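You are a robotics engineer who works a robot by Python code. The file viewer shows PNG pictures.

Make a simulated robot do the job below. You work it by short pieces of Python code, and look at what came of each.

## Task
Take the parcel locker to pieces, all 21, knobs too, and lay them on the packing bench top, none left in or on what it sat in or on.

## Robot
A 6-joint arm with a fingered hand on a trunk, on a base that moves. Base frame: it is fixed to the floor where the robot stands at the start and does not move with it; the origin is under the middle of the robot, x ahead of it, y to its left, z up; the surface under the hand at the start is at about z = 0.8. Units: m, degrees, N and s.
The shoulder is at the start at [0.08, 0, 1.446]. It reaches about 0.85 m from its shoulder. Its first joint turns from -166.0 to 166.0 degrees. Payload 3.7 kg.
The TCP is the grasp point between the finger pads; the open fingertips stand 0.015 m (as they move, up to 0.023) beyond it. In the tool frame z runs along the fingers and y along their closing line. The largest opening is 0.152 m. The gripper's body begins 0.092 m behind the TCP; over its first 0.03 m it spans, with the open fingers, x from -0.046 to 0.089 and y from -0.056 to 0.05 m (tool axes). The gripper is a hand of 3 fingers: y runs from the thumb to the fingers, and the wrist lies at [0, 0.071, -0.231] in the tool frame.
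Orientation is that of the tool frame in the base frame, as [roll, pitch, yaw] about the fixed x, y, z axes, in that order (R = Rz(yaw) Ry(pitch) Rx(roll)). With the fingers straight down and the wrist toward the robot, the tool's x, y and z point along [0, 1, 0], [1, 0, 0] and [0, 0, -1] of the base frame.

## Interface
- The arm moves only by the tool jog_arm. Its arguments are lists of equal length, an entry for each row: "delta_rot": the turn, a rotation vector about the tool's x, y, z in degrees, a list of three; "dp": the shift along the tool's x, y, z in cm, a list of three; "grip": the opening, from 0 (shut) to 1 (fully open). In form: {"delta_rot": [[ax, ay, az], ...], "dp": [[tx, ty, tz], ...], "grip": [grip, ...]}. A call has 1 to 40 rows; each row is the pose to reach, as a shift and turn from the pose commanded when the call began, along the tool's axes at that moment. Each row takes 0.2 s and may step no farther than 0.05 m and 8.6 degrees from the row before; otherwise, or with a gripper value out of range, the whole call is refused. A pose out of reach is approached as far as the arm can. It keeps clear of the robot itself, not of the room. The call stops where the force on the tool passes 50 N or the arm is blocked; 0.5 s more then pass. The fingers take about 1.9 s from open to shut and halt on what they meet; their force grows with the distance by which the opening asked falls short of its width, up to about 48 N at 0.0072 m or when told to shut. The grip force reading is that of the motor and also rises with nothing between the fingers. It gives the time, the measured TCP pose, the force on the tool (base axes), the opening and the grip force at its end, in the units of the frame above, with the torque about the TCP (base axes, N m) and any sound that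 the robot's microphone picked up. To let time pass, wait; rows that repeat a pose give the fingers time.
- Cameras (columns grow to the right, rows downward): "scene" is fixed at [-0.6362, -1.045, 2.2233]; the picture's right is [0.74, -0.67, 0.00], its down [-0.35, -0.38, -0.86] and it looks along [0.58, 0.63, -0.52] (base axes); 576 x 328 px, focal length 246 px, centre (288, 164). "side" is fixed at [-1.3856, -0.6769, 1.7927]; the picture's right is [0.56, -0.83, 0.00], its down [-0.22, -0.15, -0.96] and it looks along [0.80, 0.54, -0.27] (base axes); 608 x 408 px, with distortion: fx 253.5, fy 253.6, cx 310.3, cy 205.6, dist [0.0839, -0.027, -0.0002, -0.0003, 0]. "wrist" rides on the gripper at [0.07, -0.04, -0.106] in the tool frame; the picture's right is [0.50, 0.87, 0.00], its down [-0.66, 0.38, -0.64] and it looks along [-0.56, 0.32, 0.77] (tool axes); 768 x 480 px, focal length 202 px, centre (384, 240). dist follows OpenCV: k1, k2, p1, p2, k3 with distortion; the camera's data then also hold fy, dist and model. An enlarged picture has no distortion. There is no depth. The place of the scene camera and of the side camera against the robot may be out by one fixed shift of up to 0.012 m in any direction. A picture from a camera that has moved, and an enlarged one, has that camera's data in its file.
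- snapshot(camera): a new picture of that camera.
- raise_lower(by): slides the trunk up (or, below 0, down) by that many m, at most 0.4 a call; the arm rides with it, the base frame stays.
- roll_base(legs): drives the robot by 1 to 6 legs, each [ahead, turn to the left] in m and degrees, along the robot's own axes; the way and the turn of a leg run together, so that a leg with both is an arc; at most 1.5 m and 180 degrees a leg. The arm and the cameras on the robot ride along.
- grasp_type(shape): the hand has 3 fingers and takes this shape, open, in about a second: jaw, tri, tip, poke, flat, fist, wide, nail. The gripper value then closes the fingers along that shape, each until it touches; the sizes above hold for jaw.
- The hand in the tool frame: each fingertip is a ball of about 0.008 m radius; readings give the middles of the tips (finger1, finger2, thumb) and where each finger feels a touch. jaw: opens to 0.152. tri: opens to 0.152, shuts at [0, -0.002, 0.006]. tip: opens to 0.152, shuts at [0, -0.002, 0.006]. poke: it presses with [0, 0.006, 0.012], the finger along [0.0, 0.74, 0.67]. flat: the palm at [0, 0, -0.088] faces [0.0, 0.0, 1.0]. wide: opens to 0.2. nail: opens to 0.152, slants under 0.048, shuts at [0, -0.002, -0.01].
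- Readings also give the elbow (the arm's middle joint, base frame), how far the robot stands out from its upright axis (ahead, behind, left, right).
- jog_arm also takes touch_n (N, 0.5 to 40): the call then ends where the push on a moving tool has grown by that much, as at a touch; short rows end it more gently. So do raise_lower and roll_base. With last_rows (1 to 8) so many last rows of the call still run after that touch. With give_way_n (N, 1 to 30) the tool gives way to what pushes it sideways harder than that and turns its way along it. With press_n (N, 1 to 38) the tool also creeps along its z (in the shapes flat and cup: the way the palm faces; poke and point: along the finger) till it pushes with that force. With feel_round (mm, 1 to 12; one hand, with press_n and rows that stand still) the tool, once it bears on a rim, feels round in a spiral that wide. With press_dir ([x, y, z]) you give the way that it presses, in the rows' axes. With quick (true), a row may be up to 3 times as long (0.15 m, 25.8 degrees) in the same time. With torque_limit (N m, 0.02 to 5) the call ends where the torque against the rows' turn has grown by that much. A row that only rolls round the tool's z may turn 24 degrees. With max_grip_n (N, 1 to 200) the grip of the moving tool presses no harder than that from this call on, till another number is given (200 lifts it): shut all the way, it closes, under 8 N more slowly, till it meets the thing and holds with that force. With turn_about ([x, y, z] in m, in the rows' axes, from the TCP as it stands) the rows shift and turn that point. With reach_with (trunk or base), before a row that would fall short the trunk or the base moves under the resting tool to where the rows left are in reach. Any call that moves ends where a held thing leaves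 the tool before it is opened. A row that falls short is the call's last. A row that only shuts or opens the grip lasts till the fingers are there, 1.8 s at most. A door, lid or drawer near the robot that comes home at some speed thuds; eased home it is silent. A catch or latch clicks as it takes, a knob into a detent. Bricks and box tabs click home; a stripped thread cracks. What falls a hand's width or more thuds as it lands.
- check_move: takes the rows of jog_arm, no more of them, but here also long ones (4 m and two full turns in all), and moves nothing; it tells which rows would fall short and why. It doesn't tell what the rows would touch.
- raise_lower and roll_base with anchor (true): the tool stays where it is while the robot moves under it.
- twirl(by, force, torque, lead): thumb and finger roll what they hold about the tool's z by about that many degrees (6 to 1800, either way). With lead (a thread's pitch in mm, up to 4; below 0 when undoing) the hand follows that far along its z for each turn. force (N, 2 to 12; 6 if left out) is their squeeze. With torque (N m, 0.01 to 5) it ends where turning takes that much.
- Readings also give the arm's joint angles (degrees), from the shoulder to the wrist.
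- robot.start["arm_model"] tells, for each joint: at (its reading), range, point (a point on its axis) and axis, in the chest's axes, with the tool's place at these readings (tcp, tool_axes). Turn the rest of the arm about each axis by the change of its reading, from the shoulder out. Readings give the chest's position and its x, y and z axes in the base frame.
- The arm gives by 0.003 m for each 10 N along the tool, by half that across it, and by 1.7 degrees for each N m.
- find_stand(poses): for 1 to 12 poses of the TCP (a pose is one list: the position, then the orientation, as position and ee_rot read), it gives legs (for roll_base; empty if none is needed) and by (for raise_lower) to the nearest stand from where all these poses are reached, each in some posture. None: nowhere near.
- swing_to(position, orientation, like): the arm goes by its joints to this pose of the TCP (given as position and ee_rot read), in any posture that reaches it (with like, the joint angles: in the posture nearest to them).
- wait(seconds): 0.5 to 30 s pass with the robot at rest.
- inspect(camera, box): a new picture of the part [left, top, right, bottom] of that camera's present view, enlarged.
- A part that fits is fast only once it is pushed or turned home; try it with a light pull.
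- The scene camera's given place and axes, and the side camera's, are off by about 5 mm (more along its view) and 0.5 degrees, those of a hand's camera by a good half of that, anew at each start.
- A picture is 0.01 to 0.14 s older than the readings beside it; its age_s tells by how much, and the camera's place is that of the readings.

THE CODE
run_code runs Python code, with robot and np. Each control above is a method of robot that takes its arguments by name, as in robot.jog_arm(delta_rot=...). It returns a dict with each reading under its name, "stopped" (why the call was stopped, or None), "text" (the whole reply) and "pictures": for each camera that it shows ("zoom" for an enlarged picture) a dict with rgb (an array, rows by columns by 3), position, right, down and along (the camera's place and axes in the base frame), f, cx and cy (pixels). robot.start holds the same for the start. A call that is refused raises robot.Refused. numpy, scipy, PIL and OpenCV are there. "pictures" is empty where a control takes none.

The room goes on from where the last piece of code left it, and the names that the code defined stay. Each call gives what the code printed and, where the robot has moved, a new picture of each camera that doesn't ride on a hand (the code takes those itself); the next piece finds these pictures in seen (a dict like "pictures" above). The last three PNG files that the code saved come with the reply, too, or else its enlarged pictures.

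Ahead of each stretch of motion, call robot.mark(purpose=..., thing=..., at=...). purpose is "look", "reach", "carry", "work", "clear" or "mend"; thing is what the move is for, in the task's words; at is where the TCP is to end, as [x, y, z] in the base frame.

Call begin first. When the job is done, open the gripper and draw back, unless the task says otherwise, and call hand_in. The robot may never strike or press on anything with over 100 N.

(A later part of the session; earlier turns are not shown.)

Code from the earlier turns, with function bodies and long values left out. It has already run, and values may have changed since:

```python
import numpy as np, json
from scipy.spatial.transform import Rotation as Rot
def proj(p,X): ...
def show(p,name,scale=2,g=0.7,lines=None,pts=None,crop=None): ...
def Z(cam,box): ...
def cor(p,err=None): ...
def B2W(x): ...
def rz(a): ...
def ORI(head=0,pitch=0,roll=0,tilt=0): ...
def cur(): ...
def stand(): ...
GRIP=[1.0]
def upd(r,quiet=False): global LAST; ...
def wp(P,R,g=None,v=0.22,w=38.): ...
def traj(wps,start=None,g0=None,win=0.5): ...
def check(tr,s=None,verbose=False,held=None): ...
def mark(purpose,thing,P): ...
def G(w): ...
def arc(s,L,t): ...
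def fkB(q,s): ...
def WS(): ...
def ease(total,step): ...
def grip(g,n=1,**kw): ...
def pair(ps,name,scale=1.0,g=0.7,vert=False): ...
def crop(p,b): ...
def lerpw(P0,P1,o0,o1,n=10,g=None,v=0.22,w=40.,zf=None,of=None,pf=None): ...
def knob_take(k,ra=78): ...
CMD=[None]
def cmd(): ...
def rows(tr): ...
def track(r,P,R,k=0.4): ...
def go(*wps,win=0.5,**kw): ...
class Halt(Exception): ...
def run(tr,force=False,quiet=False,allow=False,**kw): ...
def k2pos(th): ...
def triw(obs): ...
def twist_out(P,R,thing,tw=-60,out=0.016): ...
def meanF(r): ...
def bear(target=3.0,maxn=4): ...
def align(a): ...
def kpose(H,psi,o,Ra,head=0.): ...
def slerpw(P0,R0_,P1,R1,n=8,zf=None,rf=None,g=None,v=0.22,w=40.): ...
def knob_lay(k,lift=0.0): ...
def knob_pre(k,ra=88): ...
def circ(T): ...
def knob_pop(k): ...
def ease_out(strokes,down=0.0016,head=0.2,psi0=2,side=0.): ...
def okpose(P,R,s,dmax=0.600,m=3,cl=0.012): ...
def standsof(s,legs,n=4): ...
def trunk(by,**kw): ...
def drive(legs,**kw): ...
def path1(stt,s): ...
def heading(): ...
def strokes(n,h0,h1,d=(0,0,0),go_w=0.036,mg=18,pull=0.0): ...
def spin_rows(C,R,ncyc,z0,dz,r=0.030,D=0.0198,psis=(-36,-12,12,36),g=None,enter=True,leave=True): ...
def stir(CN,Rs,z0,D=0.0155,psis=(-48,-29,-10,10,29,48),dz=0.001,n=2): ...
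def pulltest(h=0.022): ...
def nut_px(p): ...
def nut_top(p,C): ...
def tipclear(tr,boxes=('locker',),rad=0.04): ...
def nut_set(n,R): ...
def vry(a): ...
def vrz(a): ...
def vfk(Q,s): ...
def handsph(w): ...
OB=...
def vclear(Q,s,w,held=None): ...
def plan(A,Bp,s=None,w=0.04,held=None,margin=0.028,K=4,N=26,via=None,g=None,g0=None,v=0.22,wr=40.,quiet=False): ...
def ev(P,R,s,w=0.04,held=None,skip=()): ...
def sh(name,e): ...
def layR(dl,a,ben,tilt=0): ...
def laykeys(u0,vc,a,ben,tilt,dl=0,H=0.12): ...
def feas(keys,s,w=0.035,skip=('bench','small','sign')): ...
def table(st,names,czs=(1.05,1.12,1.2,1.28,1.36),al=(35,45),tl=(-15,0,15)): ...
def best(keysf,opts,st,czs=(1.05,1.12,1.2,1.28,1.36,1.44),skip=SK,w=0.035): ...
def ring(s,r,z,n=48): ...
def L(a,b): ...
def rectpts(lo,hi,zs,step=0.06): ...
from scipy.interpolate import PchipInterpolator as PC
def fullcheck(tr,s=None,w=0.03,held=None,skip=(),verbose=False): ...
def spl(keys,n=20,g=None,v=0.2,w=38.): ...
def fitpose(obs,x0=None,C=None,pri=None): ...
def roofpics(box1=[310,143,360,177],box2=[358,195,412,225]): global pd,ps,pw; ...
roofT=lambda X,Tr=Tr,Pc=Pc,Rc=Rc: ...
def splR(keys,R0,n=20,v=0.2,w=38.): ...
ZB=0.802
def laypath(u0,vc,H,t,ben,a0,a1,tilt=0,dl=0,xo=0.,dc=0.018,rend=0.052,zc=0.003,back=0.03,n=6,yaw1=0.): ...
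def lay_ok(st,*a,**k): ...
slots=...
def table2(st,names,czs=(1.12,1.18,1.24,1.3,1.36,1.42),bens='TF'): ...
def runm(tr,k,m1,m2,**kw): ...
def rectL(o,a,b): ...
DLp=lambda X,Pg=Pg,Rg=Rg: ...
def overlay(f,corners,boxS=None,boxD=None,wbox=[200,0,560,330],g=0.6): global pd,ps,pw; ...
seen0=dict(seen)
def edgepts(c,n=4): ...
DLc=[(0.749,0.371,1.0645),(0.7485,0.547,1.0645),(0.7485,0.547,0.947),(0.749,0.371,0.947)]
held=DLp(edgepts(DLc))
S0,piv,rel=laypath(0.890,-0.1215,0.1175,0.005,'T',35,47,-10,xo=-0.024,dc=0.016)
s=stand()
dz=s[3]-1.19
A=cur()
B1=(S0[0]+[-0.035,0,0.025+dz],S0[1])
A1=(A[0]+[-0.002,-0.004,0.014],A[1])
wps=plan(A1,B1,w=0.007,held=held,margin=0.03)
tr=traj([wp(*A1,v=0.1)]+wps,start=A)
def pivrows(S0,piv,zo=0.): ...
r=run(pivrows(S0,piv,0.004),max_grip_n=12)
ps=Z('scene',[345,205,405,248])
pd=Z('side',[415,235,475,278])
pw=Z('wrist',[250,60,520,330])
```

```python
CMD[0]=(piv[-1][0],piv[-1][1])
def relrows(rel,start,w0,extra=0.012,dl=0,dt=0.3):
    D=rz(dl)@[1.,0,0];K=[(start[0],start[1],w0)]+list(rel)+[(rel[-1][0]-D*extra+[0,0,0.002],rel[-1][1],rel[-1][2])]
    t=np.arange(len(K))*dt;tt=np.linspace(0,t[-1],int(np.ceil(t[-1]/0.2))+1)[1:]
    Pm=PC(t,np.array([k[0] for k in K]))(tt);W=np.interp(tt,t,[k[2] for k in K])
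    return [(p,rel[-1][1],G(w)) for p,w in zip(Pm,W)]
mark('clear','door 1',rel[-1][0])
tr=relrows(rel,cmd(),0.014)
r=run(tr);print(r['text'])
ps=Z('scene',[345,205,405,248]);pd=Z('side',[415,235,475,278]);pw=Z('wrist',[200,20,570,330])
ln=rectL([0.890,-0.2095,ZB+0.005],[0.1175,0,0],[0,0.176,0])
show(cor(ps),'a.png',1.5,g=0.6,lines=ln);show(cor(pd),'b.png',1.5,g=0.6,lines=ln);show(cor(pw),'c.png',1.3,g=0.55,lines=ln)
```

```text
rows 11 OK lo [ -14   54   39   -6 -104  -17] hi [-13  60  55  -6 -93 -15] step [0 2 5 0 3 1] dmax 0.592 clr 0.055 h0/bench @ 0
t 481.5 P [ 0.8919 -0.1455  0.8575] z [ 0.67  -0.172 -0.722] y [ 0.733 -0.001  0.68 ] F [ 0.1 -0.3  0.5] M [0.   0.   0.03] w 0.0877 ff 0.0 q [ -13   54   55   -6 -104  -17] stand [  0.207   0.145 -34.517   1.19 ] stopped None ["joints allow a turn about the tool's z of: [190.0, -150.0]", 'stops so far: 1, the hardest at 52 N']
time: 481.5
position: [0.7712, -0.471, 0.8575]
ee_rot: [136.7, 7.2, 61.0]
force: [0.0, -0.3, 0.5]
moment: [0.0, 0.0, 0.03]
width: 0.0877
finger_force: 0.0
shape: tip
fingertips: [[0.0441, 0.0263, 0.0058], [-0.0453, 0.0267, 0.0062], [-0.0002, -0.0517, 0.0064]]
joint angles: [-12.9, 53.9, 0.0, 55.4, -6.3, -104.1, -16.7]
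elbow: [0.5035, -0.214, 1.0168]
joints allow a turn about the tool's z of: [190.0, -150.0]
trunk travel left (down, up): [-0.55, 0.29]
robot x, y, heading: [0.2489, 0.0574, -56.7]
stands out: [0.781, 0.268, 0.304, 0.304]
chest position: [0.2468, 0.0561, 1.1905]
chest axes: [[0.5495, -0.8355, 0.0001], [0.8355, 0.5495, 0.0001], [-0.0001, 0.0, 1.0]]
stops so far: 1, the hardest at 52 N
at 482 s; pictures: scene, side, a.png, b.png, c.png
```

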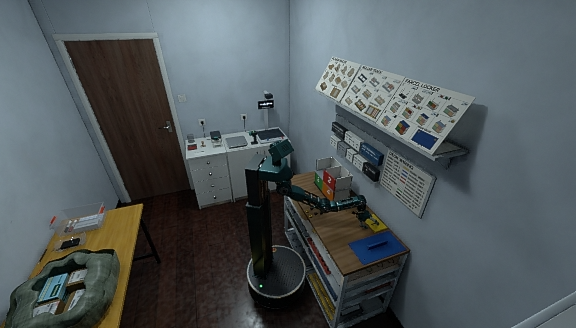

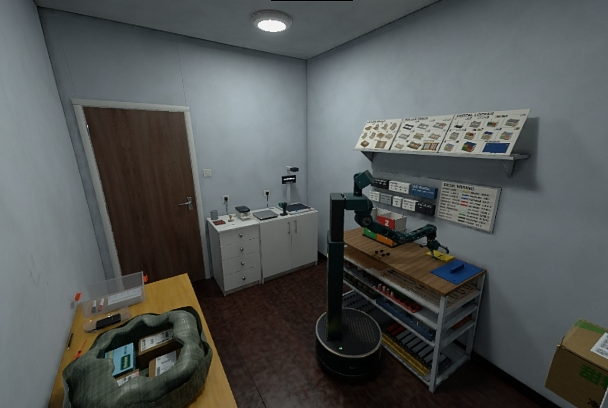

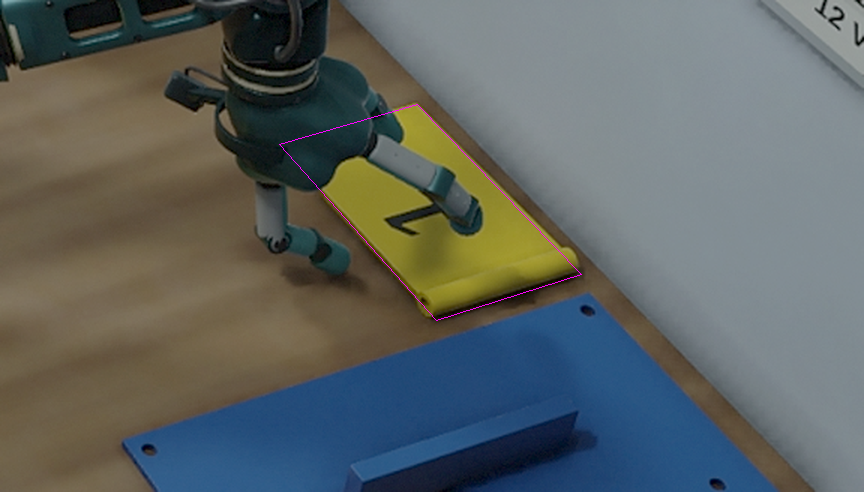

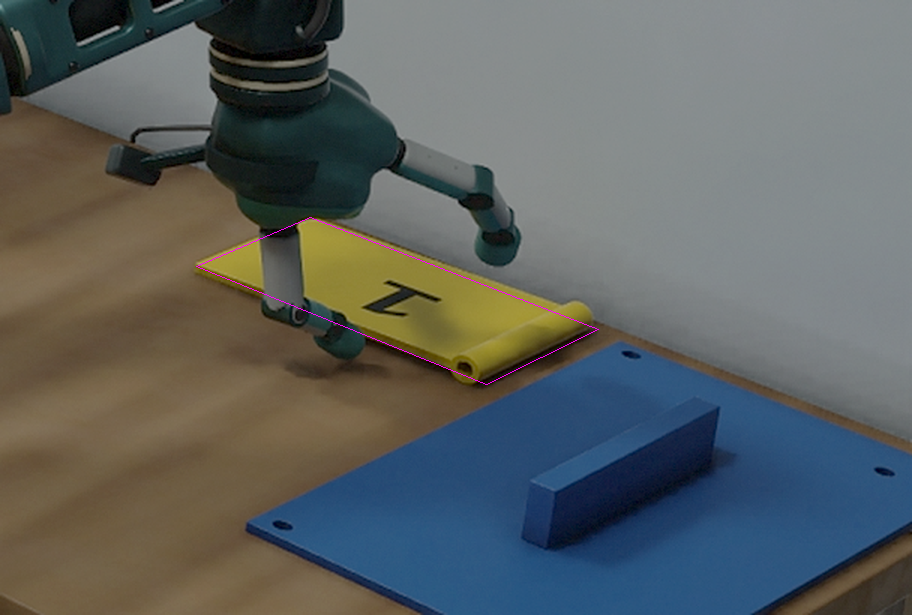

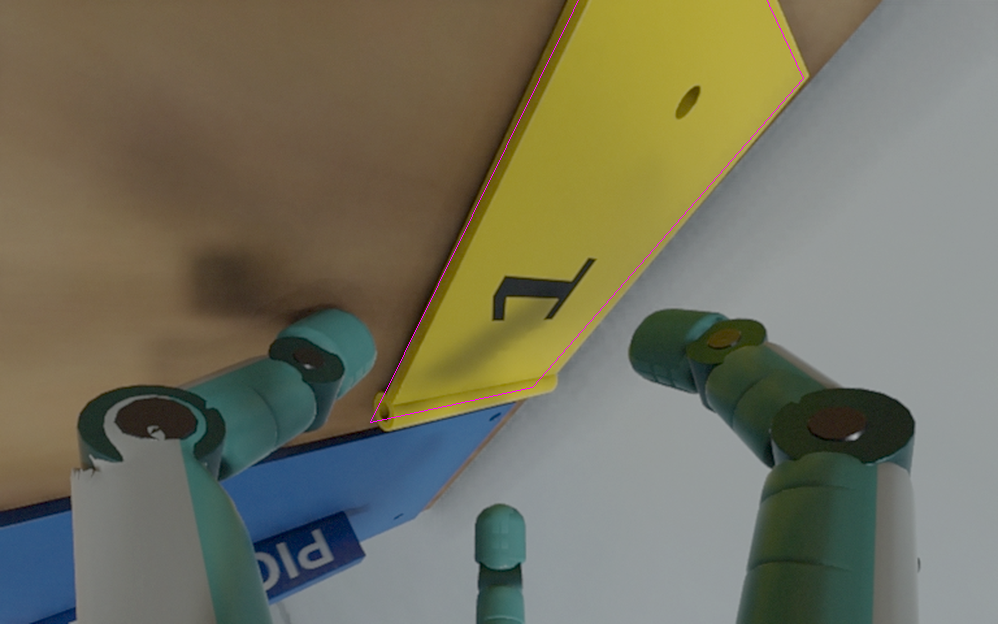

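```python
OB['d1']=([0.89,-0.21,0.8],[1.008,-0.033,0.82])
def reach_to(thing,Pg,Rg,w=0.036,hover=0.04,up=None,margin=0.03,via=None,dry=False,pre=None,hi=0.062):
    A=cmd();zt=Rg[:,2];pre=pre or []
    A1=(pre[-1][0],pre[-1][1]) if pre else A
    lat=np.r_[-zt[:2],0]
    B1=(Pg+[0,0,hi]+lat*0.04,Rg)
    g0=GRIP[0] if not pre or pre[-1][2] is None else pre[-1][2]
    wps=plan(A1,B1,w=max(w,g0*0.152*0.7),margin=margin,g=G(w),g0=g0,via=via)
    tr=traj(pre+wps+[wp(Pg+[0,0,hover]+lat*0.01,Rg,g=G(w),v=0.1)],start=A)
    fullcheck(tr[:-3],w=w)
    if dry: return tr
    mark('reach',thing,Pg);return run(tr)
trunk(0.11)
Rg=ORI(185,0,0,-12);Pg=np.array([0.738,0.2548,1.0525])
tr=reach_to('door 2',Pg,Rg,dry=True);check(tr)
```

```text
t 483.4 P [ 0.8911 -0.1444  0.9642] z [ 0.668 -0.174 -0.723] y [ 0.734 -0.003  0.679] F [ 0.1  1.1 -0.5] M [0.01 0.04 0.03] w 0.0879 ff 0.0 q [ -13   54   56   -6 -104  -17] stand [  0.207   0.143 -34.517   1.299] stopped None ['stops so far: 1, the hardest at 52 N']
plan cost 3.20 len 0.46 clr 0.019 (locker, sphere 6, at 25) own 0.277 zmax 1.126
n 26 dmax 0.565 jm -3 clr 0.022 ('locker', np.int64(6)) @ 25 own 0.282 step [2 1 4 1 2 7]
rows 29 NOT OK lo [ -49   47   57  -10 -118 -164] hi [ -13   53  109    4 -105  -18] step [2 2 4 1 2 7] dmax 0.565 clr 0.079 h0/locker @ 28
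at 483 s; pictures: scene, side
```

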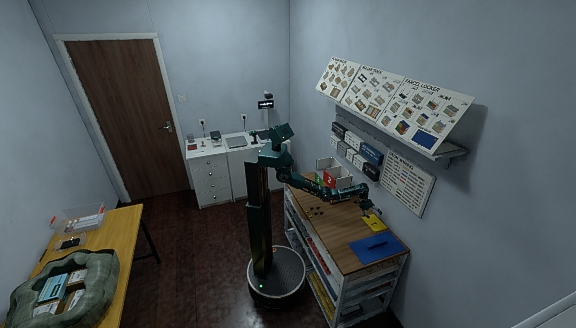

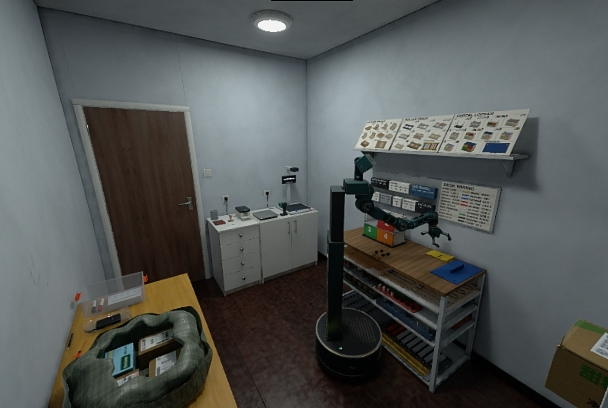

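```python
def reach_to(thing,Pg,Rg,w=0.036,hover=0.04,margin=0.03,via=None,dry=False,pre=None,hi=0.062,lean=None):
    A=cmd();zt=Rg[:,2];pre=pre or []
    A1=(pre[-1][0],pre[-1][1]) if pre else A
    lat=np.r_[-zt[:2],0];lean=np.zeros(3) if lean is None else np.array(lean,float)
    Rl=lambda k:Rot.from_rotvec(np.radians(lean*k)).as_matrix()@Rg
    B1=(Pg+[0,0,hi]+lat*0.04,Rl(1))
    g0=GRIP[0] if not pre or pre[-1][2] is None else pre[-1][2]
    wps=plan(A1,B1,w=max(w,g0*0.152*0.7),margin=margin,g=G(w),g0=g0,via=via)
    tr=traj(pre+wps+[wp(Pg+[0,0,hover]+lat*0.01,Rl(hover/hi),g=G(w),v=0.1)],start=A)
    fullcheck(tr[:-3],w=w)
    if dry: return tr
    mark('reach',thing,Pg);return run(tr)
r=reach_to('door 2',Pg,Rg,lean=[0,-8,0])
pw=Z('wrist',[200,0,560,330])
def doorc(h,ang,side,ztop,H=0.1175):
    "corners of a door: hinge h, opened by ang; side +1 reaches to the left"
    d=np.array([-np.sin(np.radians(ang)),side*np.cos(np.radians(ang))]);a=np.array(h)-d*0.009;b=np.array(h)+d*0.166
    return [(*b,ztop),(*a,ztop),(*a,ztop-H),(*b,ztop-H)]
DRc=doorc((0.7485,0.2005),5.1,1,1.0645)
def polyL(X): return [L(X[i],X[i-1]) for i in range(len(X))]
show(cor(pw),'a.png',1.5,lines=polyL(DRc))
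```

```text
plan cost 3.24 len 0.46 clr 0.016 (locker, sphere 6, at 25) own 0.262 zmax 1.125
n 26 dmax 0.565 jm 1 clr 0.021 ('locker', np.int64(6)) @ 25 own 0.268 step [2 1 4 1 2 7]
rows 29 NOT OK lo [ -49   45   57  -12 -114 -165] hi [ -13   53  116    2 -105  -18] step [2 1 4 1 2 7] dmax 0.565 clr 0.080 h1/locker @ 28
Traceback (most recent call last):
  File "code128", line 13, in <module>
    r=reach_to('door 2',Pg,Rg,lean=[0,-8,0])
  File "code128", line 12, in reach_to
    mark('reach',thing,Pg);return run(tr)
                                  ~~~^^^^
  File "code39", line 4, in run
    if not check(tr) and not force: raise Halt('path not ok')
                                    ^^^^^^^^^^^^^^^^^^^^^^^^^
Halt: path not ok
at 483 s; pictures: none, as the robot has not moved
```

```python
tr=reach_to('door 2',Pg,Rg,lean=[0,-14,0],hi=0.055,hover=0.038,dry=True)
if check(tr):
    mark('reach','door 2',Pg);run(tr)
    pw=Z('wrist',[200,0,560,330])
    def doorc(h,ang,side,ztop,H=0.1175):
        "corners of a door: hinge h, opened by ang; side +1 reaches to the left"
        d=np.array([-np.sin(np.radians(ang)),side*np.cos(np.radians(ang))]);a=np.array(h)-d*0.009;b=np.array(h)+d*0.166
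        return [(*b,ztop),(*a,ztop),(*a,ztop-H),(*b,ztop-H)]
    DRc=doorc((0.7485,0.2005),5.1,1,1.0645)
    def polyL(X): return [L(X[i],X[i-1]) for i in range(len(X))]
    show(cor(pw),'a.png',1.5,lines=polyL(DRc))
```

```text
plan cost 3.24 len 0.45 clr 0.008 (locker, sphere 6, at 25) own 0.246 zmax 1.116
n 26 dmax 0.565 jm 4 clr 0.014 ('locker', np.int64(6)) @ 25 own 0.255 step [3 1 4 1 2 7]
rows 29 OK lo [ -50   42   57  -13 -111 -166] hi [ -13   53  121    0 -105  -18] step [3 1 4 1 2 7] dmax 0.565 clr 0.077 h1/locker @ 28
rows 29 OK lo [ -50   42   57  -13 -111 -166] hi [ -13   53  121    0 -105  -18] step [3 1 4 1 2 7] dmax 0.565 clr 0.077 h1/locker @ 28
t 489.6 P [0.7369 0.2521 1.0922] z [ 0.151  0.205 -0.967] y [-0.981 -0.092 -0.172] F [ 0.1 -0.1  0.2] M [-0.    0.01 -0.02] w 0.0372 ff 0.0 q [ -50   42  119    1 -110 -166] stand [  0.207   0.144 -34.517   1.299] stopped None ["joints allow a turn about the tool's z of: [20.0, -10.0]", 'stops so far: 1, the hardest at 52 N']
at 490 s; pictures: scene, side, a.png
```

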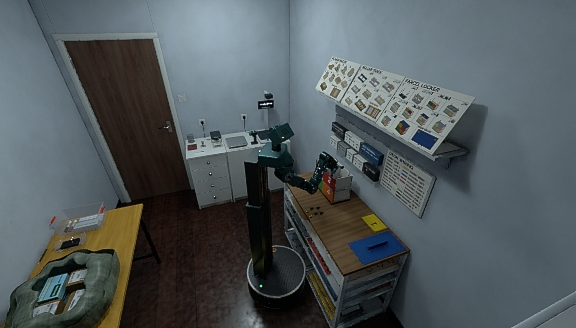

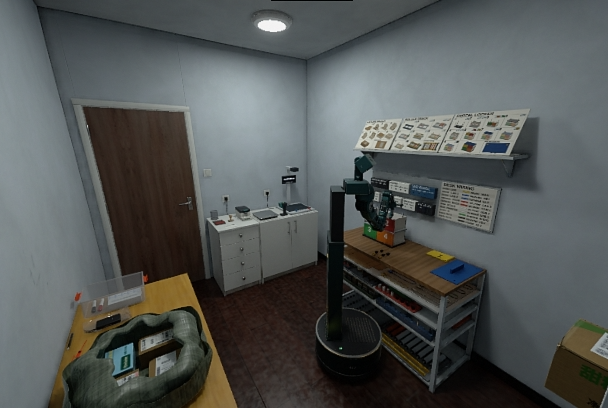

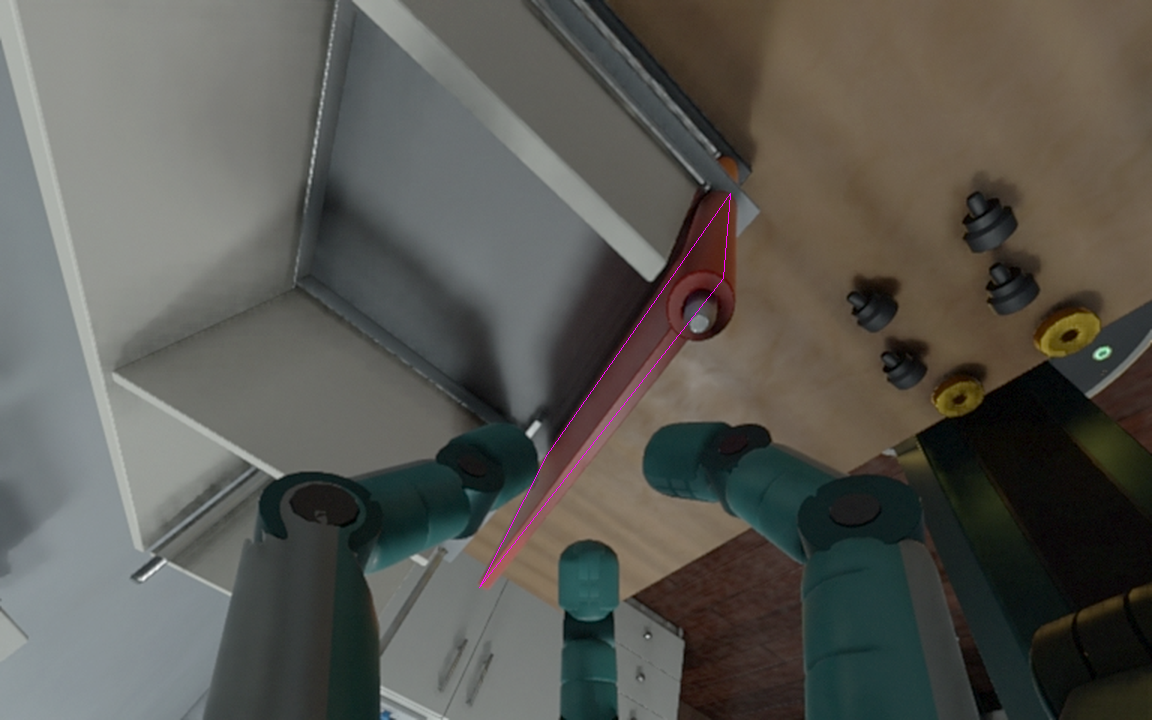

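```python
s=stand()
S0,piv,rel=laypath(0.757,-0.1215,0.1175,0.005,'T',35,47,-12,xo=0.024,dc=0.017,rend=0.044,back=0.028)
for cz in (1.40,1.425,1.44): fullcheck([S0]+piv+rel,s[:3]+(cz,),w=0.02,skip=['bench'])
go(wp(Pg,Rg,v=0.06,w=20),win=0.3)
r=grip(0.,2,max_grip_n=36)
Pg,Rg=cur();DRp=lambda X,Pg=Pg,Rg=Rg:(np.array(X)-Pg)@Rg
mark('work','door 2',Pg+[0,0,0.136])
r=upd(robot.raise_lower(by=0.136,touch_n=9));CMD[0]=None
overlay(DRp,DRc)
```

```text
n 13 dmax 0.557 jm 30 clr 0.090 ('d1', np.int64(6)) @ 7 own 0.206 step [0 1 3 1 1 0]
n 13 dmax 0.573 jm 36 clr 0.090 ('d1', np.int64(6)) @ 7 own 0.210 step [0 2 3 1 1 0]
n 13 dmax 0.583 jm 40 clr 0.090 ('d1', np.int64(6)) @ 7 own 0.215 step [0 2 4 1 2 1]
rows 5 OK lo [ -50   42  109    1 -110 -166] hi [ -49   42  118    3 -109 -164] step [0 0 3 1 0 1] dmax 0.413 clr 0.039 h0/locker @ 4
t 491.1 P [0.7383 0.2554 1.0519] z [-0.021  0.207 -0.978] y [-0.996 -0.084  0.003] F [ 0.7 -0.1  0.4] M [ 0.01 -0.02  0.01] w 0.0372 ff 0.0 q [ -49   42  109    3 -109 -164] stand [  0.207   0.144 -34.517   1.299] stopped None ["joints allow a turn about the tool's z of: [20.0, -10.0]", 'stops so far: 1, the hardest at 52 N']
t 492.8 P [0.7383 0.2557 1.0521] z [-0.021  0.207 -0.978] y [-0.996 -0.087  0.003] F [-0.1  0.1  0.4] M [0.01 0.   0.  ] w 0.0055 ff 5.1 q [ -49   42  109    3 -109 -164] stand [  0.207   0.144 -34.517   1.299] stopped None ['mean force: [0.21, -0.08, -0.02]', 'touch: [-, [-0.0056, -0.0012, 0.008], [-0.0006, -0.0087, 0.0073]]', "joints allow a turn about the tool's z of: [20.0, -10.0]", 'stops so far: 1, the hardest at 52 N']
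t 502.0 P [0.7391 0.2548 1.1881] z [-0.021  0.205 -0.979] y [-0.996 -0.087  0.003] F [-0.5  1.1 -1.1] M [ 0.01 -0.02 -0.04] w 0.0059 ff 35.9 q [ -49   42  109    3 -109 -164] stand [  0.206   0.143 -34.517   1.435] stopped None ['touch: [-, -, [0.0003, -0.0076, 0.005]]', 'stops so far: 1, the hardest at 52 N']
at 502 s; pictures: scene, side, a.png, b.png, c.png
```

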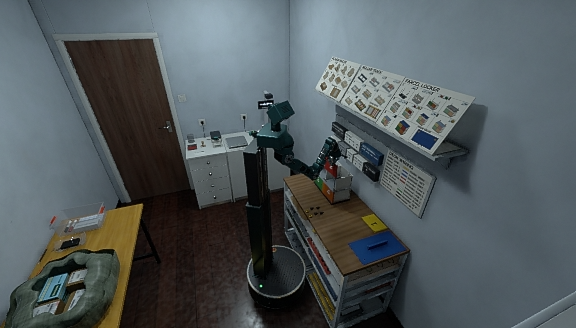

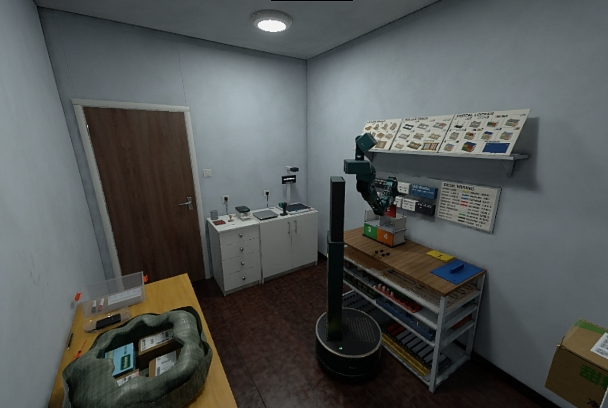

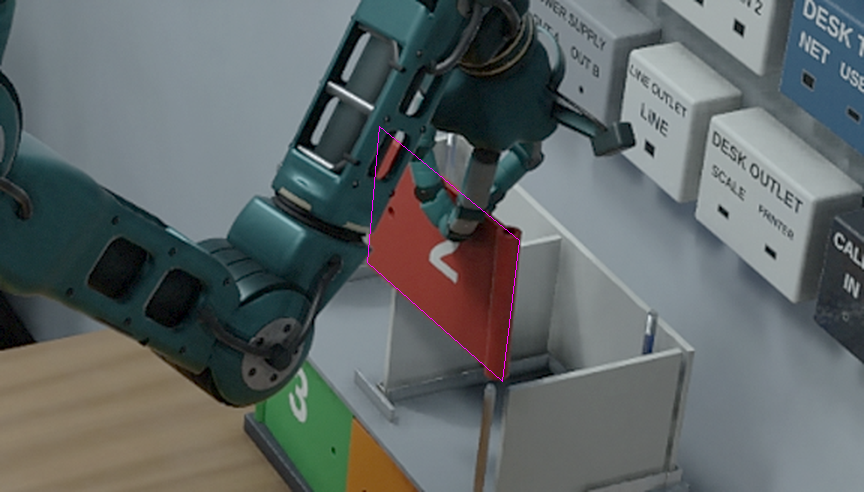

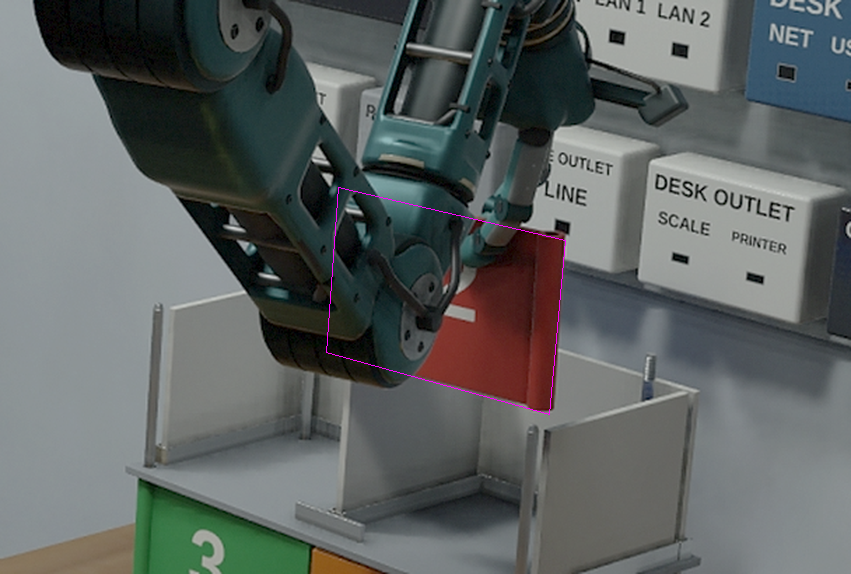

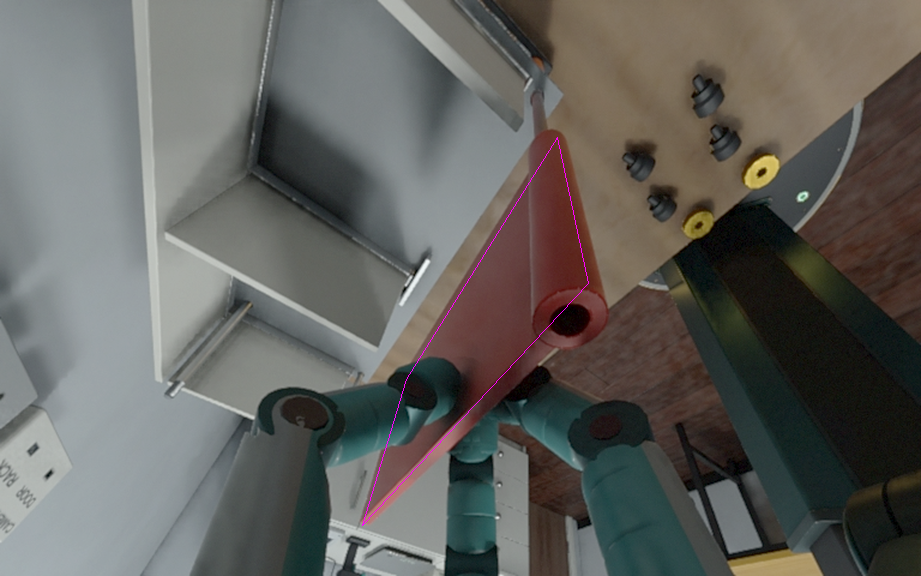

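```python
def carry_to(thing,held,S0,pre,zo=0.,dl=0,margin=0.03,via=None,dry=False,w=0.007,end=None,hi=0.045,skip=()):
    A=cmd();D=rz(dl)@[1.,0,0];A1=(pre[-1][0],pre[-1][1]) if pre else A
    B1=(S0[0]-D*0.012+[0,0,hi+zo],S0[1])
    sv={k:OB.pop(k) for k in skip}
    try:
        wps=plan(A1,B1,w=w,held=held,margin=margin,via=via)
        tr=traj(pre+wps+[wp(S0[0]-D*0.002+[0,0,0.015+zo],S0[1],v=0.12),wp(S0[0]+[0,0,0.003+zo],S0[1],v=0.05)],start=A)
        fullcheck(tr[2:-4],w=w,held=held)
    finally: OB.update(sv)
    if dry: return tr
    mark('carry',thing,S0[0] if end is None else end);return run(tr)
held=DRp(edgepts(DRc));A=cmd()
print(np.round(S0[0]+DRp(DRc)@S0[1].T,4))
tr=carry_to('door 2',held,S0,[wp(A[0]+[-0.001,-0.004,0.01],A[1],v=0.1)],zo=0.004,dry=True)
check(tr,verbose=True)
```

```text
[[ 0.7775 -0.2063  0.8705]
 [ 0.7773 -0.0313  0.8702]
 [ 0.8733 -0.0313  0.8025]
 [ 0.8735 -0.2063  0.8028]]
plan cost 3.49 len 0.49 clr 0.014 (locker, sphere 15, at 0) own 0.115 zmax 1.213
n 25 dmax 0.514 jm 4 clr 0.022 ('locker', np.int64(28)) @ 0 own 0.115 step [3 2 5 1 3 7]
[0.739 0.253 1.191] [ -49   42  108    3 -109 -164] 0.414 0.166 h5/boxes
[0.741 0.244 1.198] [ -47   42  110    3 -110 -162] 0.409 0.170 h5/boxes
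[0.744 0.228 1.207] [ -45   42  112    2 -111 -159] 0.400 0.175 h0/boxes
[0.749 0.209 1.211] [ -43   42  114    1 -111 -155] 0.391 0.176 h0/boxes
[0.753 0.191 1.212] [ -40   41  116    0 -111 -150] 0.385 0.177 h0/boxes
[0.757 0.173 1.211] [ -37   40  117   -1 -110 -145] 0.381 0.178 h0/boxes
[0.761 0.156 1.207] [ -35   38  118   -2 -110 -140] 0.378 0.180 h0/boxes
[0.764 0.14  1.201] [ -33   37  118   -2 -109 -135] 0.377 0.181 h0/boxes
[0.768 0.124 1.192] [ -30   35  118   -3 -108 -130] 0.378 0.183 h0/boxes
[0.771 0.109 1.182] [ -28   33  117   -4 -107 -124] 0.379 0.186 h0/boxes
[0.774 0.095 1.171] [ -26   32  117   -4 -106 -119] 0.382 0.185 h1/locker
[0.776 0.081 1.157] [ -25   30  116   -5 -104 -113] 0.384 0.182 h1/locker
[0.778 0.069 1.143] [ -23   28  115   -5 -103 -107] 0.388 0.179 h1/locker
[0.779 0.056 1.128] [ -22   25  114   -5 -101 -101] 0.392 0.176 h1/locker
[0.78  0.044 1.112] [ -20   23  113   -6 -100  -94] 0.397 0.174 h1/locker
[0.781 0.032 1.096] [-19  21 111  -6 -98 -88] 0.403 0.173 h1/locker
[0.781 0.021 1.079] [-18  20 110  -6 -96 -81] 0.410 0.173 h1/locker
[0.781 0.009 1.062] [-17  18 108  -6 -95 -75] 0.417 0.175 h1/locker
[ 0.782 -0.002  1.045] [-17  17 106  -6 -93 -68] 0.425 0.178 h1/locker
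[ 0.782 -0.014  1.029] [-16  16 103  -6 -91 -61] 0.434 0.183 h1/locker
[ 0.782 -0.026  1.012] [-15  15 100  -6 -89 -55] 0.444 0.187 elbow/column
[ 0.782 -0.038  0.996] [-15  14  97  -6 -88 -48] 0.454 0.182 h5/bench
[ 0.782 -0.049  0.98 ] [-14  14  94  -6 -86 -41] 0.465 0.168 h5/bench
[ 0.782 -0.061  0.964] [-14  14  91  -5 -84 -34] 0.477 0.154 h5/bench
[ 0.781 -0.073  0.948] [-13  14  87  -5 -82 -27] 0.488 0.141 h5/bench
[ 0.78  -0.084  0.933] [-13  15  83  -4 -80 -20] 0.500 0.129 h5/bench
[ 0.781 -0.092  0.916] [-13  16  79  -4 -77 -15] 0.514 0.115 h5/bench
[ 0.785 -0.096  0.898] [-13  17  73  -3 -73 -12] 0.529 0.099 h5/bench
[ 0.789 -0.096  0.883] [-13  18  68  -4 -70 -12] 0.541 0.085 h5/bench
[ 0.79  -0.096  0.877] [-13  19  65  -4 -68 -11] 0.547 0.078 h5/bench
[ 0.791 -0.096  0.875] [-13  19  65  -4 -67 -11] 0.549 0.076 h5/bench
rows 31 OK lo [ -49   14   65   -6 -111 -164] hi [-13  42 118   3 -67 -11] step [3 2 6 1 4 7] dmax 0.549 clr 0.076 h5/bench @ 30
at 502 s; pictures: none, as the robot has not moved
```

```python
mark('carry','door 2',piv[-1][0]);run(tr)
overlay(DRp,DRc)
```

```text
rows 31 OK lo [ -49   14   65   -6 -111 -164] hi [-13  42 118   3 -67 -11] step [3 2 6 1 4 7] dmax 0.549 clr 0.076 h5/bench @ 30
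t 508.5 P [ 0.7918 -0.0979  0.8743] z [ 0.803 -0.207 -0.56 ] y [ 0.572 -0.     0.82 ] F [ 0.8 -0.3 -0.5] M [ 0.05  0.03 -0.02] w 0.006 ff 35.9 q [-13  19  64  -4 -67 -12] stand [  0.206   0.143 -34.517   1.435] stopped None ['touch: [-, -, [-0.0004, -0.0079, 0.0047]]', "joints allow a turn about the tool's z of: [180.0, -140.0]", 'stops so far: 1, the hardest at 52 N']
at 509 s; pictures: scene, side, a.png, b.png, c.png
```

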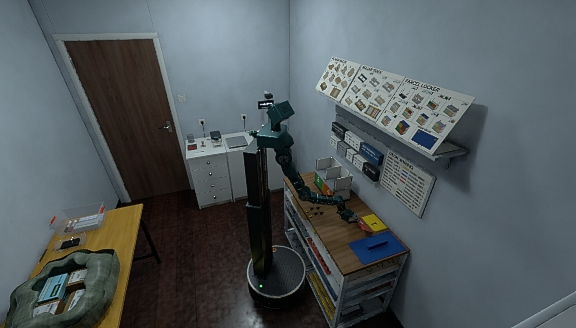

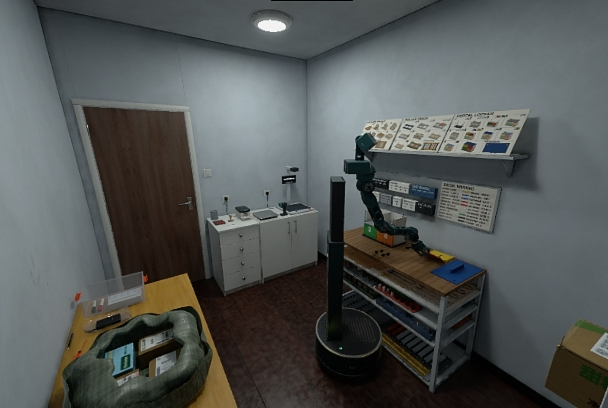

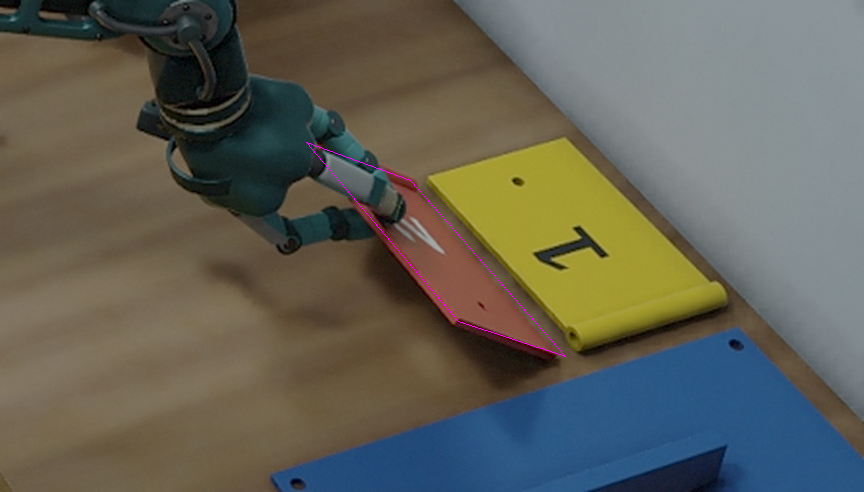

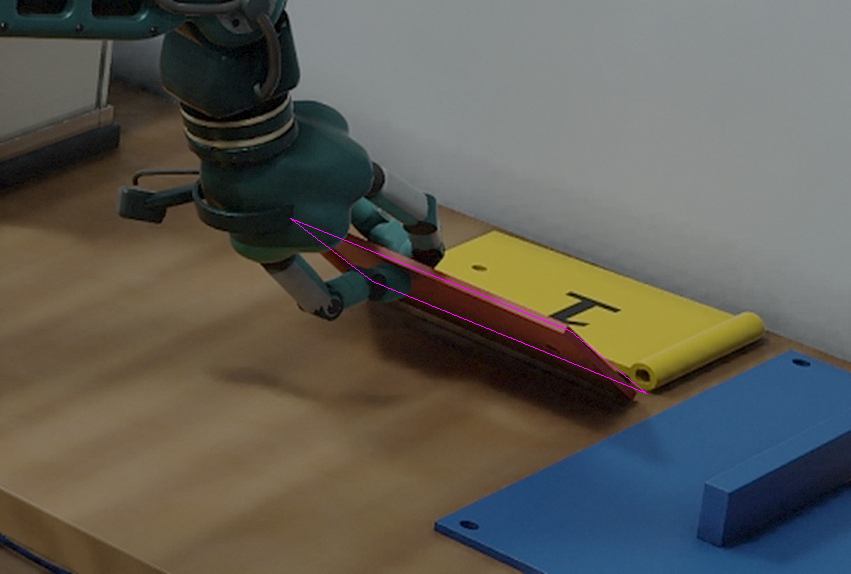

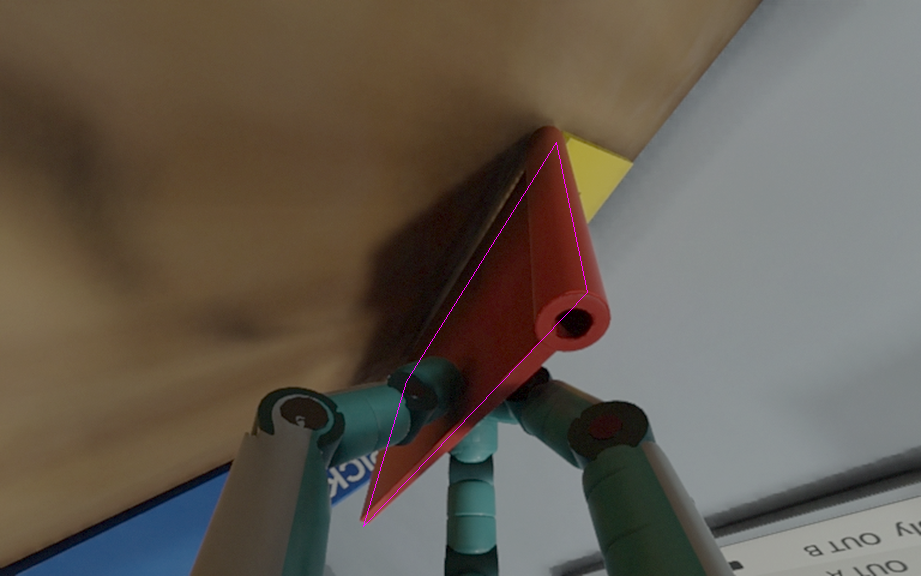

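```python
def lay(thing,S0,piv,rel,zo=0.,dw=0.002,dl=0,split=False):
    n=len(piv);A=cmd()
    K=[(A[0],A[1],0.008)]+[(P+[0,0,zo*(1-(i+1)/n)],R,w+dw) for i,(P,R,w) in enumerate(piv)]+list(rel)
    t=np.r_[np.arange(n+1)*0.3,n*0.3+np.arange(1,len(rel)+1)*0.28];tt=np.linspace(0,t[-1],int(np.ceil(t[-1]/0.2))+1)[1:]
    Pm=PC(t,np.array([k[0] for k in K]))(tt);W=np.interp(tt,t,[k[2] for k in K])
    from scipy.spatial.transform import Slerp
    Rs=Slerp(t,Rot.from_matrix([k[1] for k in K]))(np.minimum(tt,t[-1])).as_matrix()
    tr=[(p,R,G(w)) for p,R,w in zip(Pm,Rs,W)];k=int((tt<=t[n]+1e-6).sum())
    r=run(tr[:k]);print(r['text'].split('fingertips')[1].split('joint angles')[0])
    if split: return tr[k:]
    mark('clear',thing,rel[-1][0]);return run(tr[k:])
def look(rect,g=0.6):
    global ps,pd,pw
    u0,u1,v0,v1=rect;ln=rectL([u0,v0,ZB+0.004],[u1-u0,0,0],[0,v1-v0,0]);C=B2W(np.array([(u0+u1)/2,(v0+v1)/2,ZB+0.02]))
    def box(cam,half):
        c=proj(cor(seen0[cam]),C);return [int(c[0]-half),int(c[1]-half/1.4),int(c[0]+half),int(c[1]+half/1.4)]
    ps=Z('scene',box('scene',36));pd=Z('side',box('side',36));pw=WS()
    show(cor(ps),'a.png',1.5,g=g,lines=ln);show(cor(pd),'b.png',1.3,g=g,lines=ln);show(cor(pw),'c.png',1.3,g=g,lines=ln)
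r=lay('door 2',S0,piv,rel,zo=0.004)
look((0.757,0.8745,-0.2095,-0.0335))
```

```text
rows 9 OK lo [-14  20  49  -8 -70 -11] hi [-13  26  63  -4 -67 -10] step [0 1 3 1 1 0] dmax 0.579 clr 0.051 h5/bench @ 8
t 510.8 P [ 0.7743 -0.095   0.8315] z [ 0.686 -0.208 -0.697] y [ 0.712 -0.001  0.702] F [0.6 0.4 4. ] M [ 0.09 -0.42 -0.02] w 0.0171 ff 0.0 q [-14  25  50  -8 -69 -10] stand [  0.207   0.145 -34.517   1.436] stopped None ['touch: [[0.0075, -0.0009, 0.0135], -, [-0.0018, -0.0241, -0.0061]]', "joints allow a turn about the tool's z of: [190.0, -150.0]", 'stops so far: 1, the hardest at 52 N']
: [[0.0082, 0.0041, 0.0033], [-0.0087, 0.0051, 0.0056], [0.0003, -0.0227, 0.0058]]
touch: [[0.0075, -0.0009, 0.0135], -, [-0.0018, -0.0241, -0.0061]]

rows 9 OK lo [-14  23  48  -8 -76 -11] hi [-14  27  58  -8 -69 -10] step [0 1 2 0 1 0] dmax 0.580 clr 0.052 h5/bench @ 0
t 513.1 P [ 0.7682 -0.0953  0.8493] z [ 0.663 -0.207 -0.72 ] y [ 0.735 -0.004  0.678] F [1.2 0.4 2.5] M [ 0.    0.04 -0.01] w 0.0797 ff 0.0 q [-14  23  58  -8 -77 -11] stand [  0.208   0.145 -34.517   1.436] stopped None ['touch: [-, -, [0.0042, -0.0563, 0.0132]]', "joints allow a turn about the tool's z of: [190.0, -140.0]", 'stops so far: 1, the hardest at 52 N']
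at 513 s; pictures: scene, side, a.png, b.png, c.png
```

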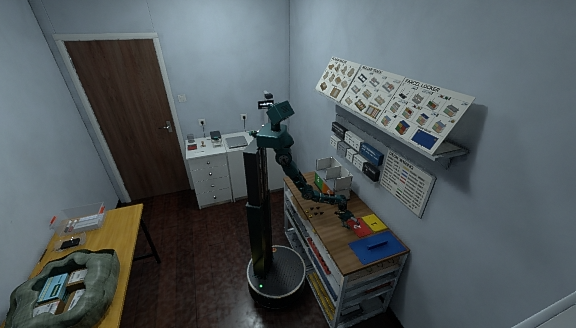

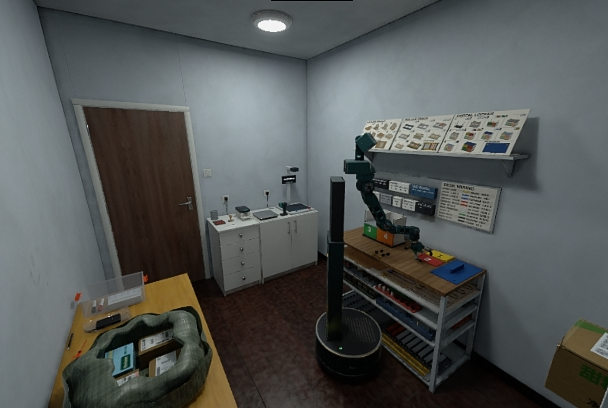

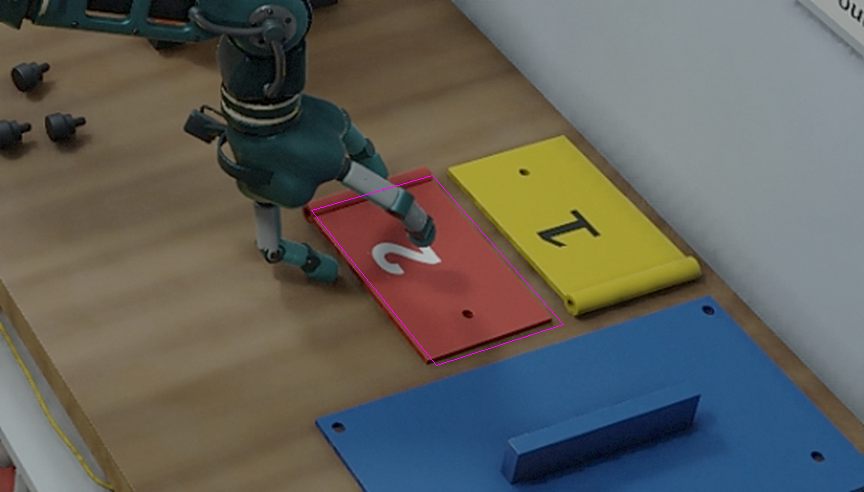

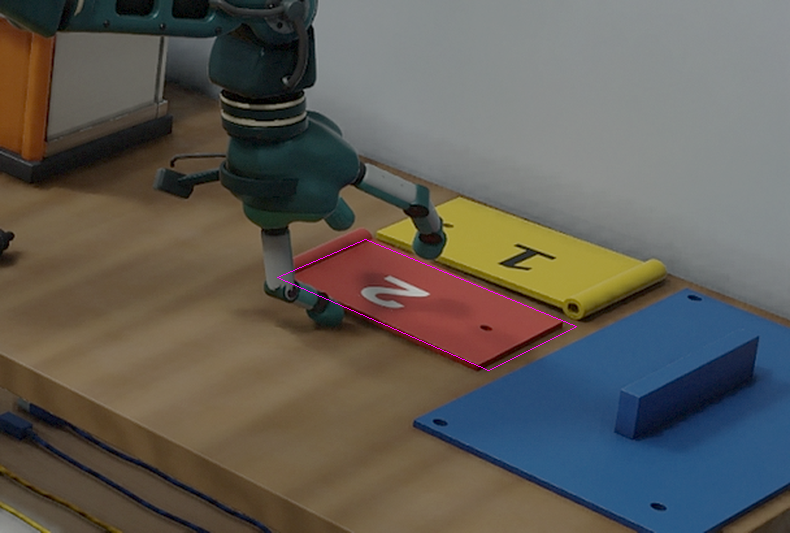

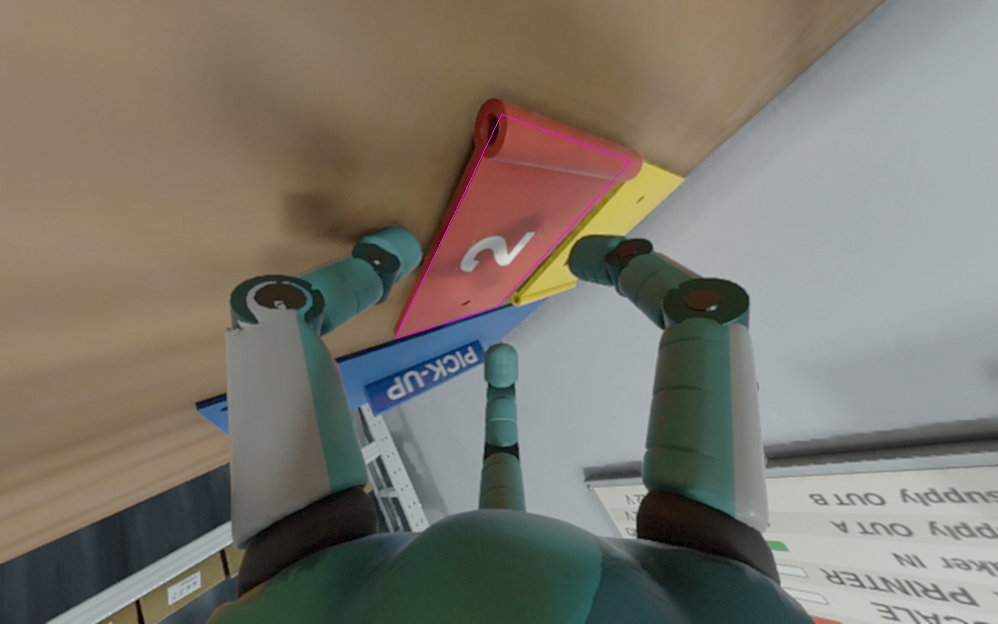

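```python
OB['d2']=([0.753,-0.206,0.8],[0.872,-0.029,0.82])
OB.pop('locker');OB['lower']=([0.728,0.188,0.8],[0.927,0.549,0.96])
OB['SR']=([0.762,0.196,0.94],[0.906,0.203,1.07]);OB['SM']=([0.762,0.363,0.94],[0.906,0.370,1.07]);OB['SL']=([0.762,0.533,0.94],[0.906,0.540,1.07]);OB['B']=([0.908,0.196,0.94],[0.916,0.541,1.07])
OB['rodFR']=([0.744,0.196,0.8],[0.752,0.205,1.075]);OB['rodFL']=([0.744,0.533,0.8],[0.752,0.541,1.075])
slots.update({'D2l':(0.624,-0.1215,-0.024),'D1':(0.492,-0.157,0.024),'D1l':(0.492,-0.157,-0.024)})
s=stand()
SK=('bench','small','sign','lower','SR','SM','SL','B')
for hd in (28.,):
    st=(s[0],s[1],hd)
    table2(st,['D2','D2l','D1','D1l','Sa','Sb','F2','F1','L1'],czs=(1.24,1.3,1.36,1.40,1.435,1.47),bens='T')
    for nm,P,hs,ps_,tl in (('Bup',[0.907,0.368,1.057],(180,),(0,-5,-10),(-10,0,10)),('SL',[0.834,0.537,1.057],(-90,),(0,),(0,10,15)),('SM-90',[0.834,0.367,1.057],(-90,),(0,),(0,10)),('SM90',[0.834,0.367,1.057],(90,),(0,),(-10,-20)),('SR90',[0.834,0.2,1.057],(90,),(0,),(-10,-15)),('SRlo-90',[0.834,0.2,0.93],(-90,),(0,),(0,10)),('DLlo',[0.743,0.481,0.927],(180,),(0,),(-12,0,12)),('DRlo',[0.738,0.255,0.927],(184,),(0,),(-18,-12,0)),('shelf',[0.83,0.368,0.962],(-90,),(0,),(0,)),('shelfP',[0.825,0.078,0.825],(180,),(0,),(0,))):
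        print('%-8s'%nm,best(lambda o:[(np.array(P),ORI(o[0],o[1],0,o[2]))],[(h,p_,t) for h in hs for p_ in ps_ for t in tl],st,czs=(1.18,1.24,1.3,1.36,1.40,1.435),skip=SK))
```

```text
stand (np.float64(0.20777067060858256), np.float64(0.14471640693045096), 28.0) (1.24, 1.3, 1.36, 1.4, 1.435, 1.47)
D2   T      --         5(35,-15)   18(35,-15)   26(35,-15)   30(35,-15)   26(35,-15)
D2l  T      --         8(35,-15)   20(35,-15)   25(35,-15)   25(35,-15)   16(35,-15)
D1   T      --         5(35,-15)   18(35,-15)   23(35,-15)   23(35,-15)   23(35,-15)
D1l  T      --         7(35,-15)   20(35,-15)   21(35,-15)   20(35,-15)   20(35,-15)
Sa   T      --         4(35,-15)   10(35,-15)   17(35,  0)   20(35,  0)   22(35, 15)
Sb   T   11(35,-15)   20(35,-15)   13(35,-15)    2(35,-15)      --           --     
F2   T      --         1(35, 15)   14(35, 15)   23(35, 15)   25(35,  0)   27(35,  0)
F1   T      --         2(35, 15)    7(35,  0)   12(35,  0)   14(35,-15)   22(35,-15)
L1   T    3(35, 15)   14(35, 15)   27(35, 15)   24(35, 15)   12(35, 15)      --     
Bup        1(180,-10,0)    1(180,-10,0)    1(180,-10,0)    1(180,-10,0)    1(180,-10,0)    1(180,-10,0) 
SL         4(-90,0,15)     4(-90,0,15)     4(-90,0,15)     4(-90,0,15)     4(-90,0,15)     4(-90,0,15)  
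SM-90      3(-90,0,0)      5(-90,0,0)      9(-90,0,0)     15(-90,0,10)    20(-90,0,10)    24(-90,0,10)  
SM90      --              --              --               1(90,0,-20)     6(90,0,-10)    10(90,0,-20)  
SR90      --              --              --               3(90,0,-15)     4(90,0,-15)     4(90,0,-15)  
SRlo-90   --              --              --              --              --              --            
DLlo       7(180,0,-12)    7(180,0,-12)    7(180,0,-12)    7(180,0,-12)    7(180,0,-12)    7(180,0,-12) 
DRlo      --              --              --              --              --              --            
shelf      6(-90,0,0)     11(-90,0,0)     14(-90,0,0)      7(-90,0,0)      1(-90,0,0)     --            
shelfP     2(180,0,0)      4(180,0,0)      6(180,0,0)      9(180,0,0)      3(180,0,0)     --
at 513 s; pictures: none, as the robot has not moved
```

```python
s=stand()
for h,tl in ((90,-10),(90,-15),(-90,0),(-90,-8)):
    R_=ORI(h,0,0,tl);P_=np.array([0.834,0.1995,1.057])+R_[:,1]*0.005
    sh('pick %d %d'%(h,tl),ev(P_,R_,s,0.036,skip=['SR']));sh('  up',ev(P_+[0,0,0.06],R_,s,0.036,skip=['SR']))
    S0,piv,rel=laypath(0.495,-0.339,0.122,0.004,'T',35,47,tl,dc=0.018,rend=0.044,back=0.028,zc=0.004)
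    fullcheck([S0]+piv+rel,s,w=0.02,skip=['bench'])
```

```text
pick 90 -10 [ -53   51   54  -43 -106  -80] d 0.570 clr 0.010 ('rodR', np.int64(10)) col 0.265 jm 9(4)
  up [ -53   54   61  -45 -113  -87] d 0.557 clr 0.028 ('rodR', np.int64(9)) col 0.274 jm 2(4)
n 13 dmax 0.575 jm 41 clr 0.104 ('roof', np.int64(6)) @ 7 own 0.192 step [1 1 2 2 1 1]
pick 90 -15 [ -54   47   63  -44 -106  -79] d 0.553 clr 0.013 ('rodR', np.int64(11)) col 0.250 jm 9(4)
  up [ -54   50   69  -47 -112  -86] d 0.539 clr 0.029 ('rodR', np.int64(9)) col 0.261 jm 3(4)
n 13 dmax 0.564 jm 43 clr 0.102 ('roof', np.int64(6)) @ 7 own 0.179 step [1 1 2 2 1 1]
pick -90 0 [-37  54  48  40 -98 100] d 0.580 clr 0.033 ('B', np.int64(8)) col 0.314 jm 17(4)
  up [ -37   57   55   42 -105  107] d 0.568 clr 0.040 ('rodR', np.int64(6)) col 0.321 jm 10(4)
n 13 dmax 0.602 jm 27 clr 0.106 ('roof', np.int64(6)) @ 7 own 0.228 step [1 2 4 2 2 1]
pick -90 -8 [-37  70  13  40 -90  93] d 0.612 clr 0.034 ('B', np.int64(7)) col 0.346 jm 11(2)
  up [ -37   68   31   41 -101  103] d 0.600 clr 0.031 ('boxes', np.int64(5)) col 0.343 jm 14(4)
n 13 dmax 0.579 jm 40 clr 0.104 ('roof', np.int64(6)) @ 7 own 0.198 step [1 1 2 2 1 1]
at 513 s; pictures: none, as the robot has not moved
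```

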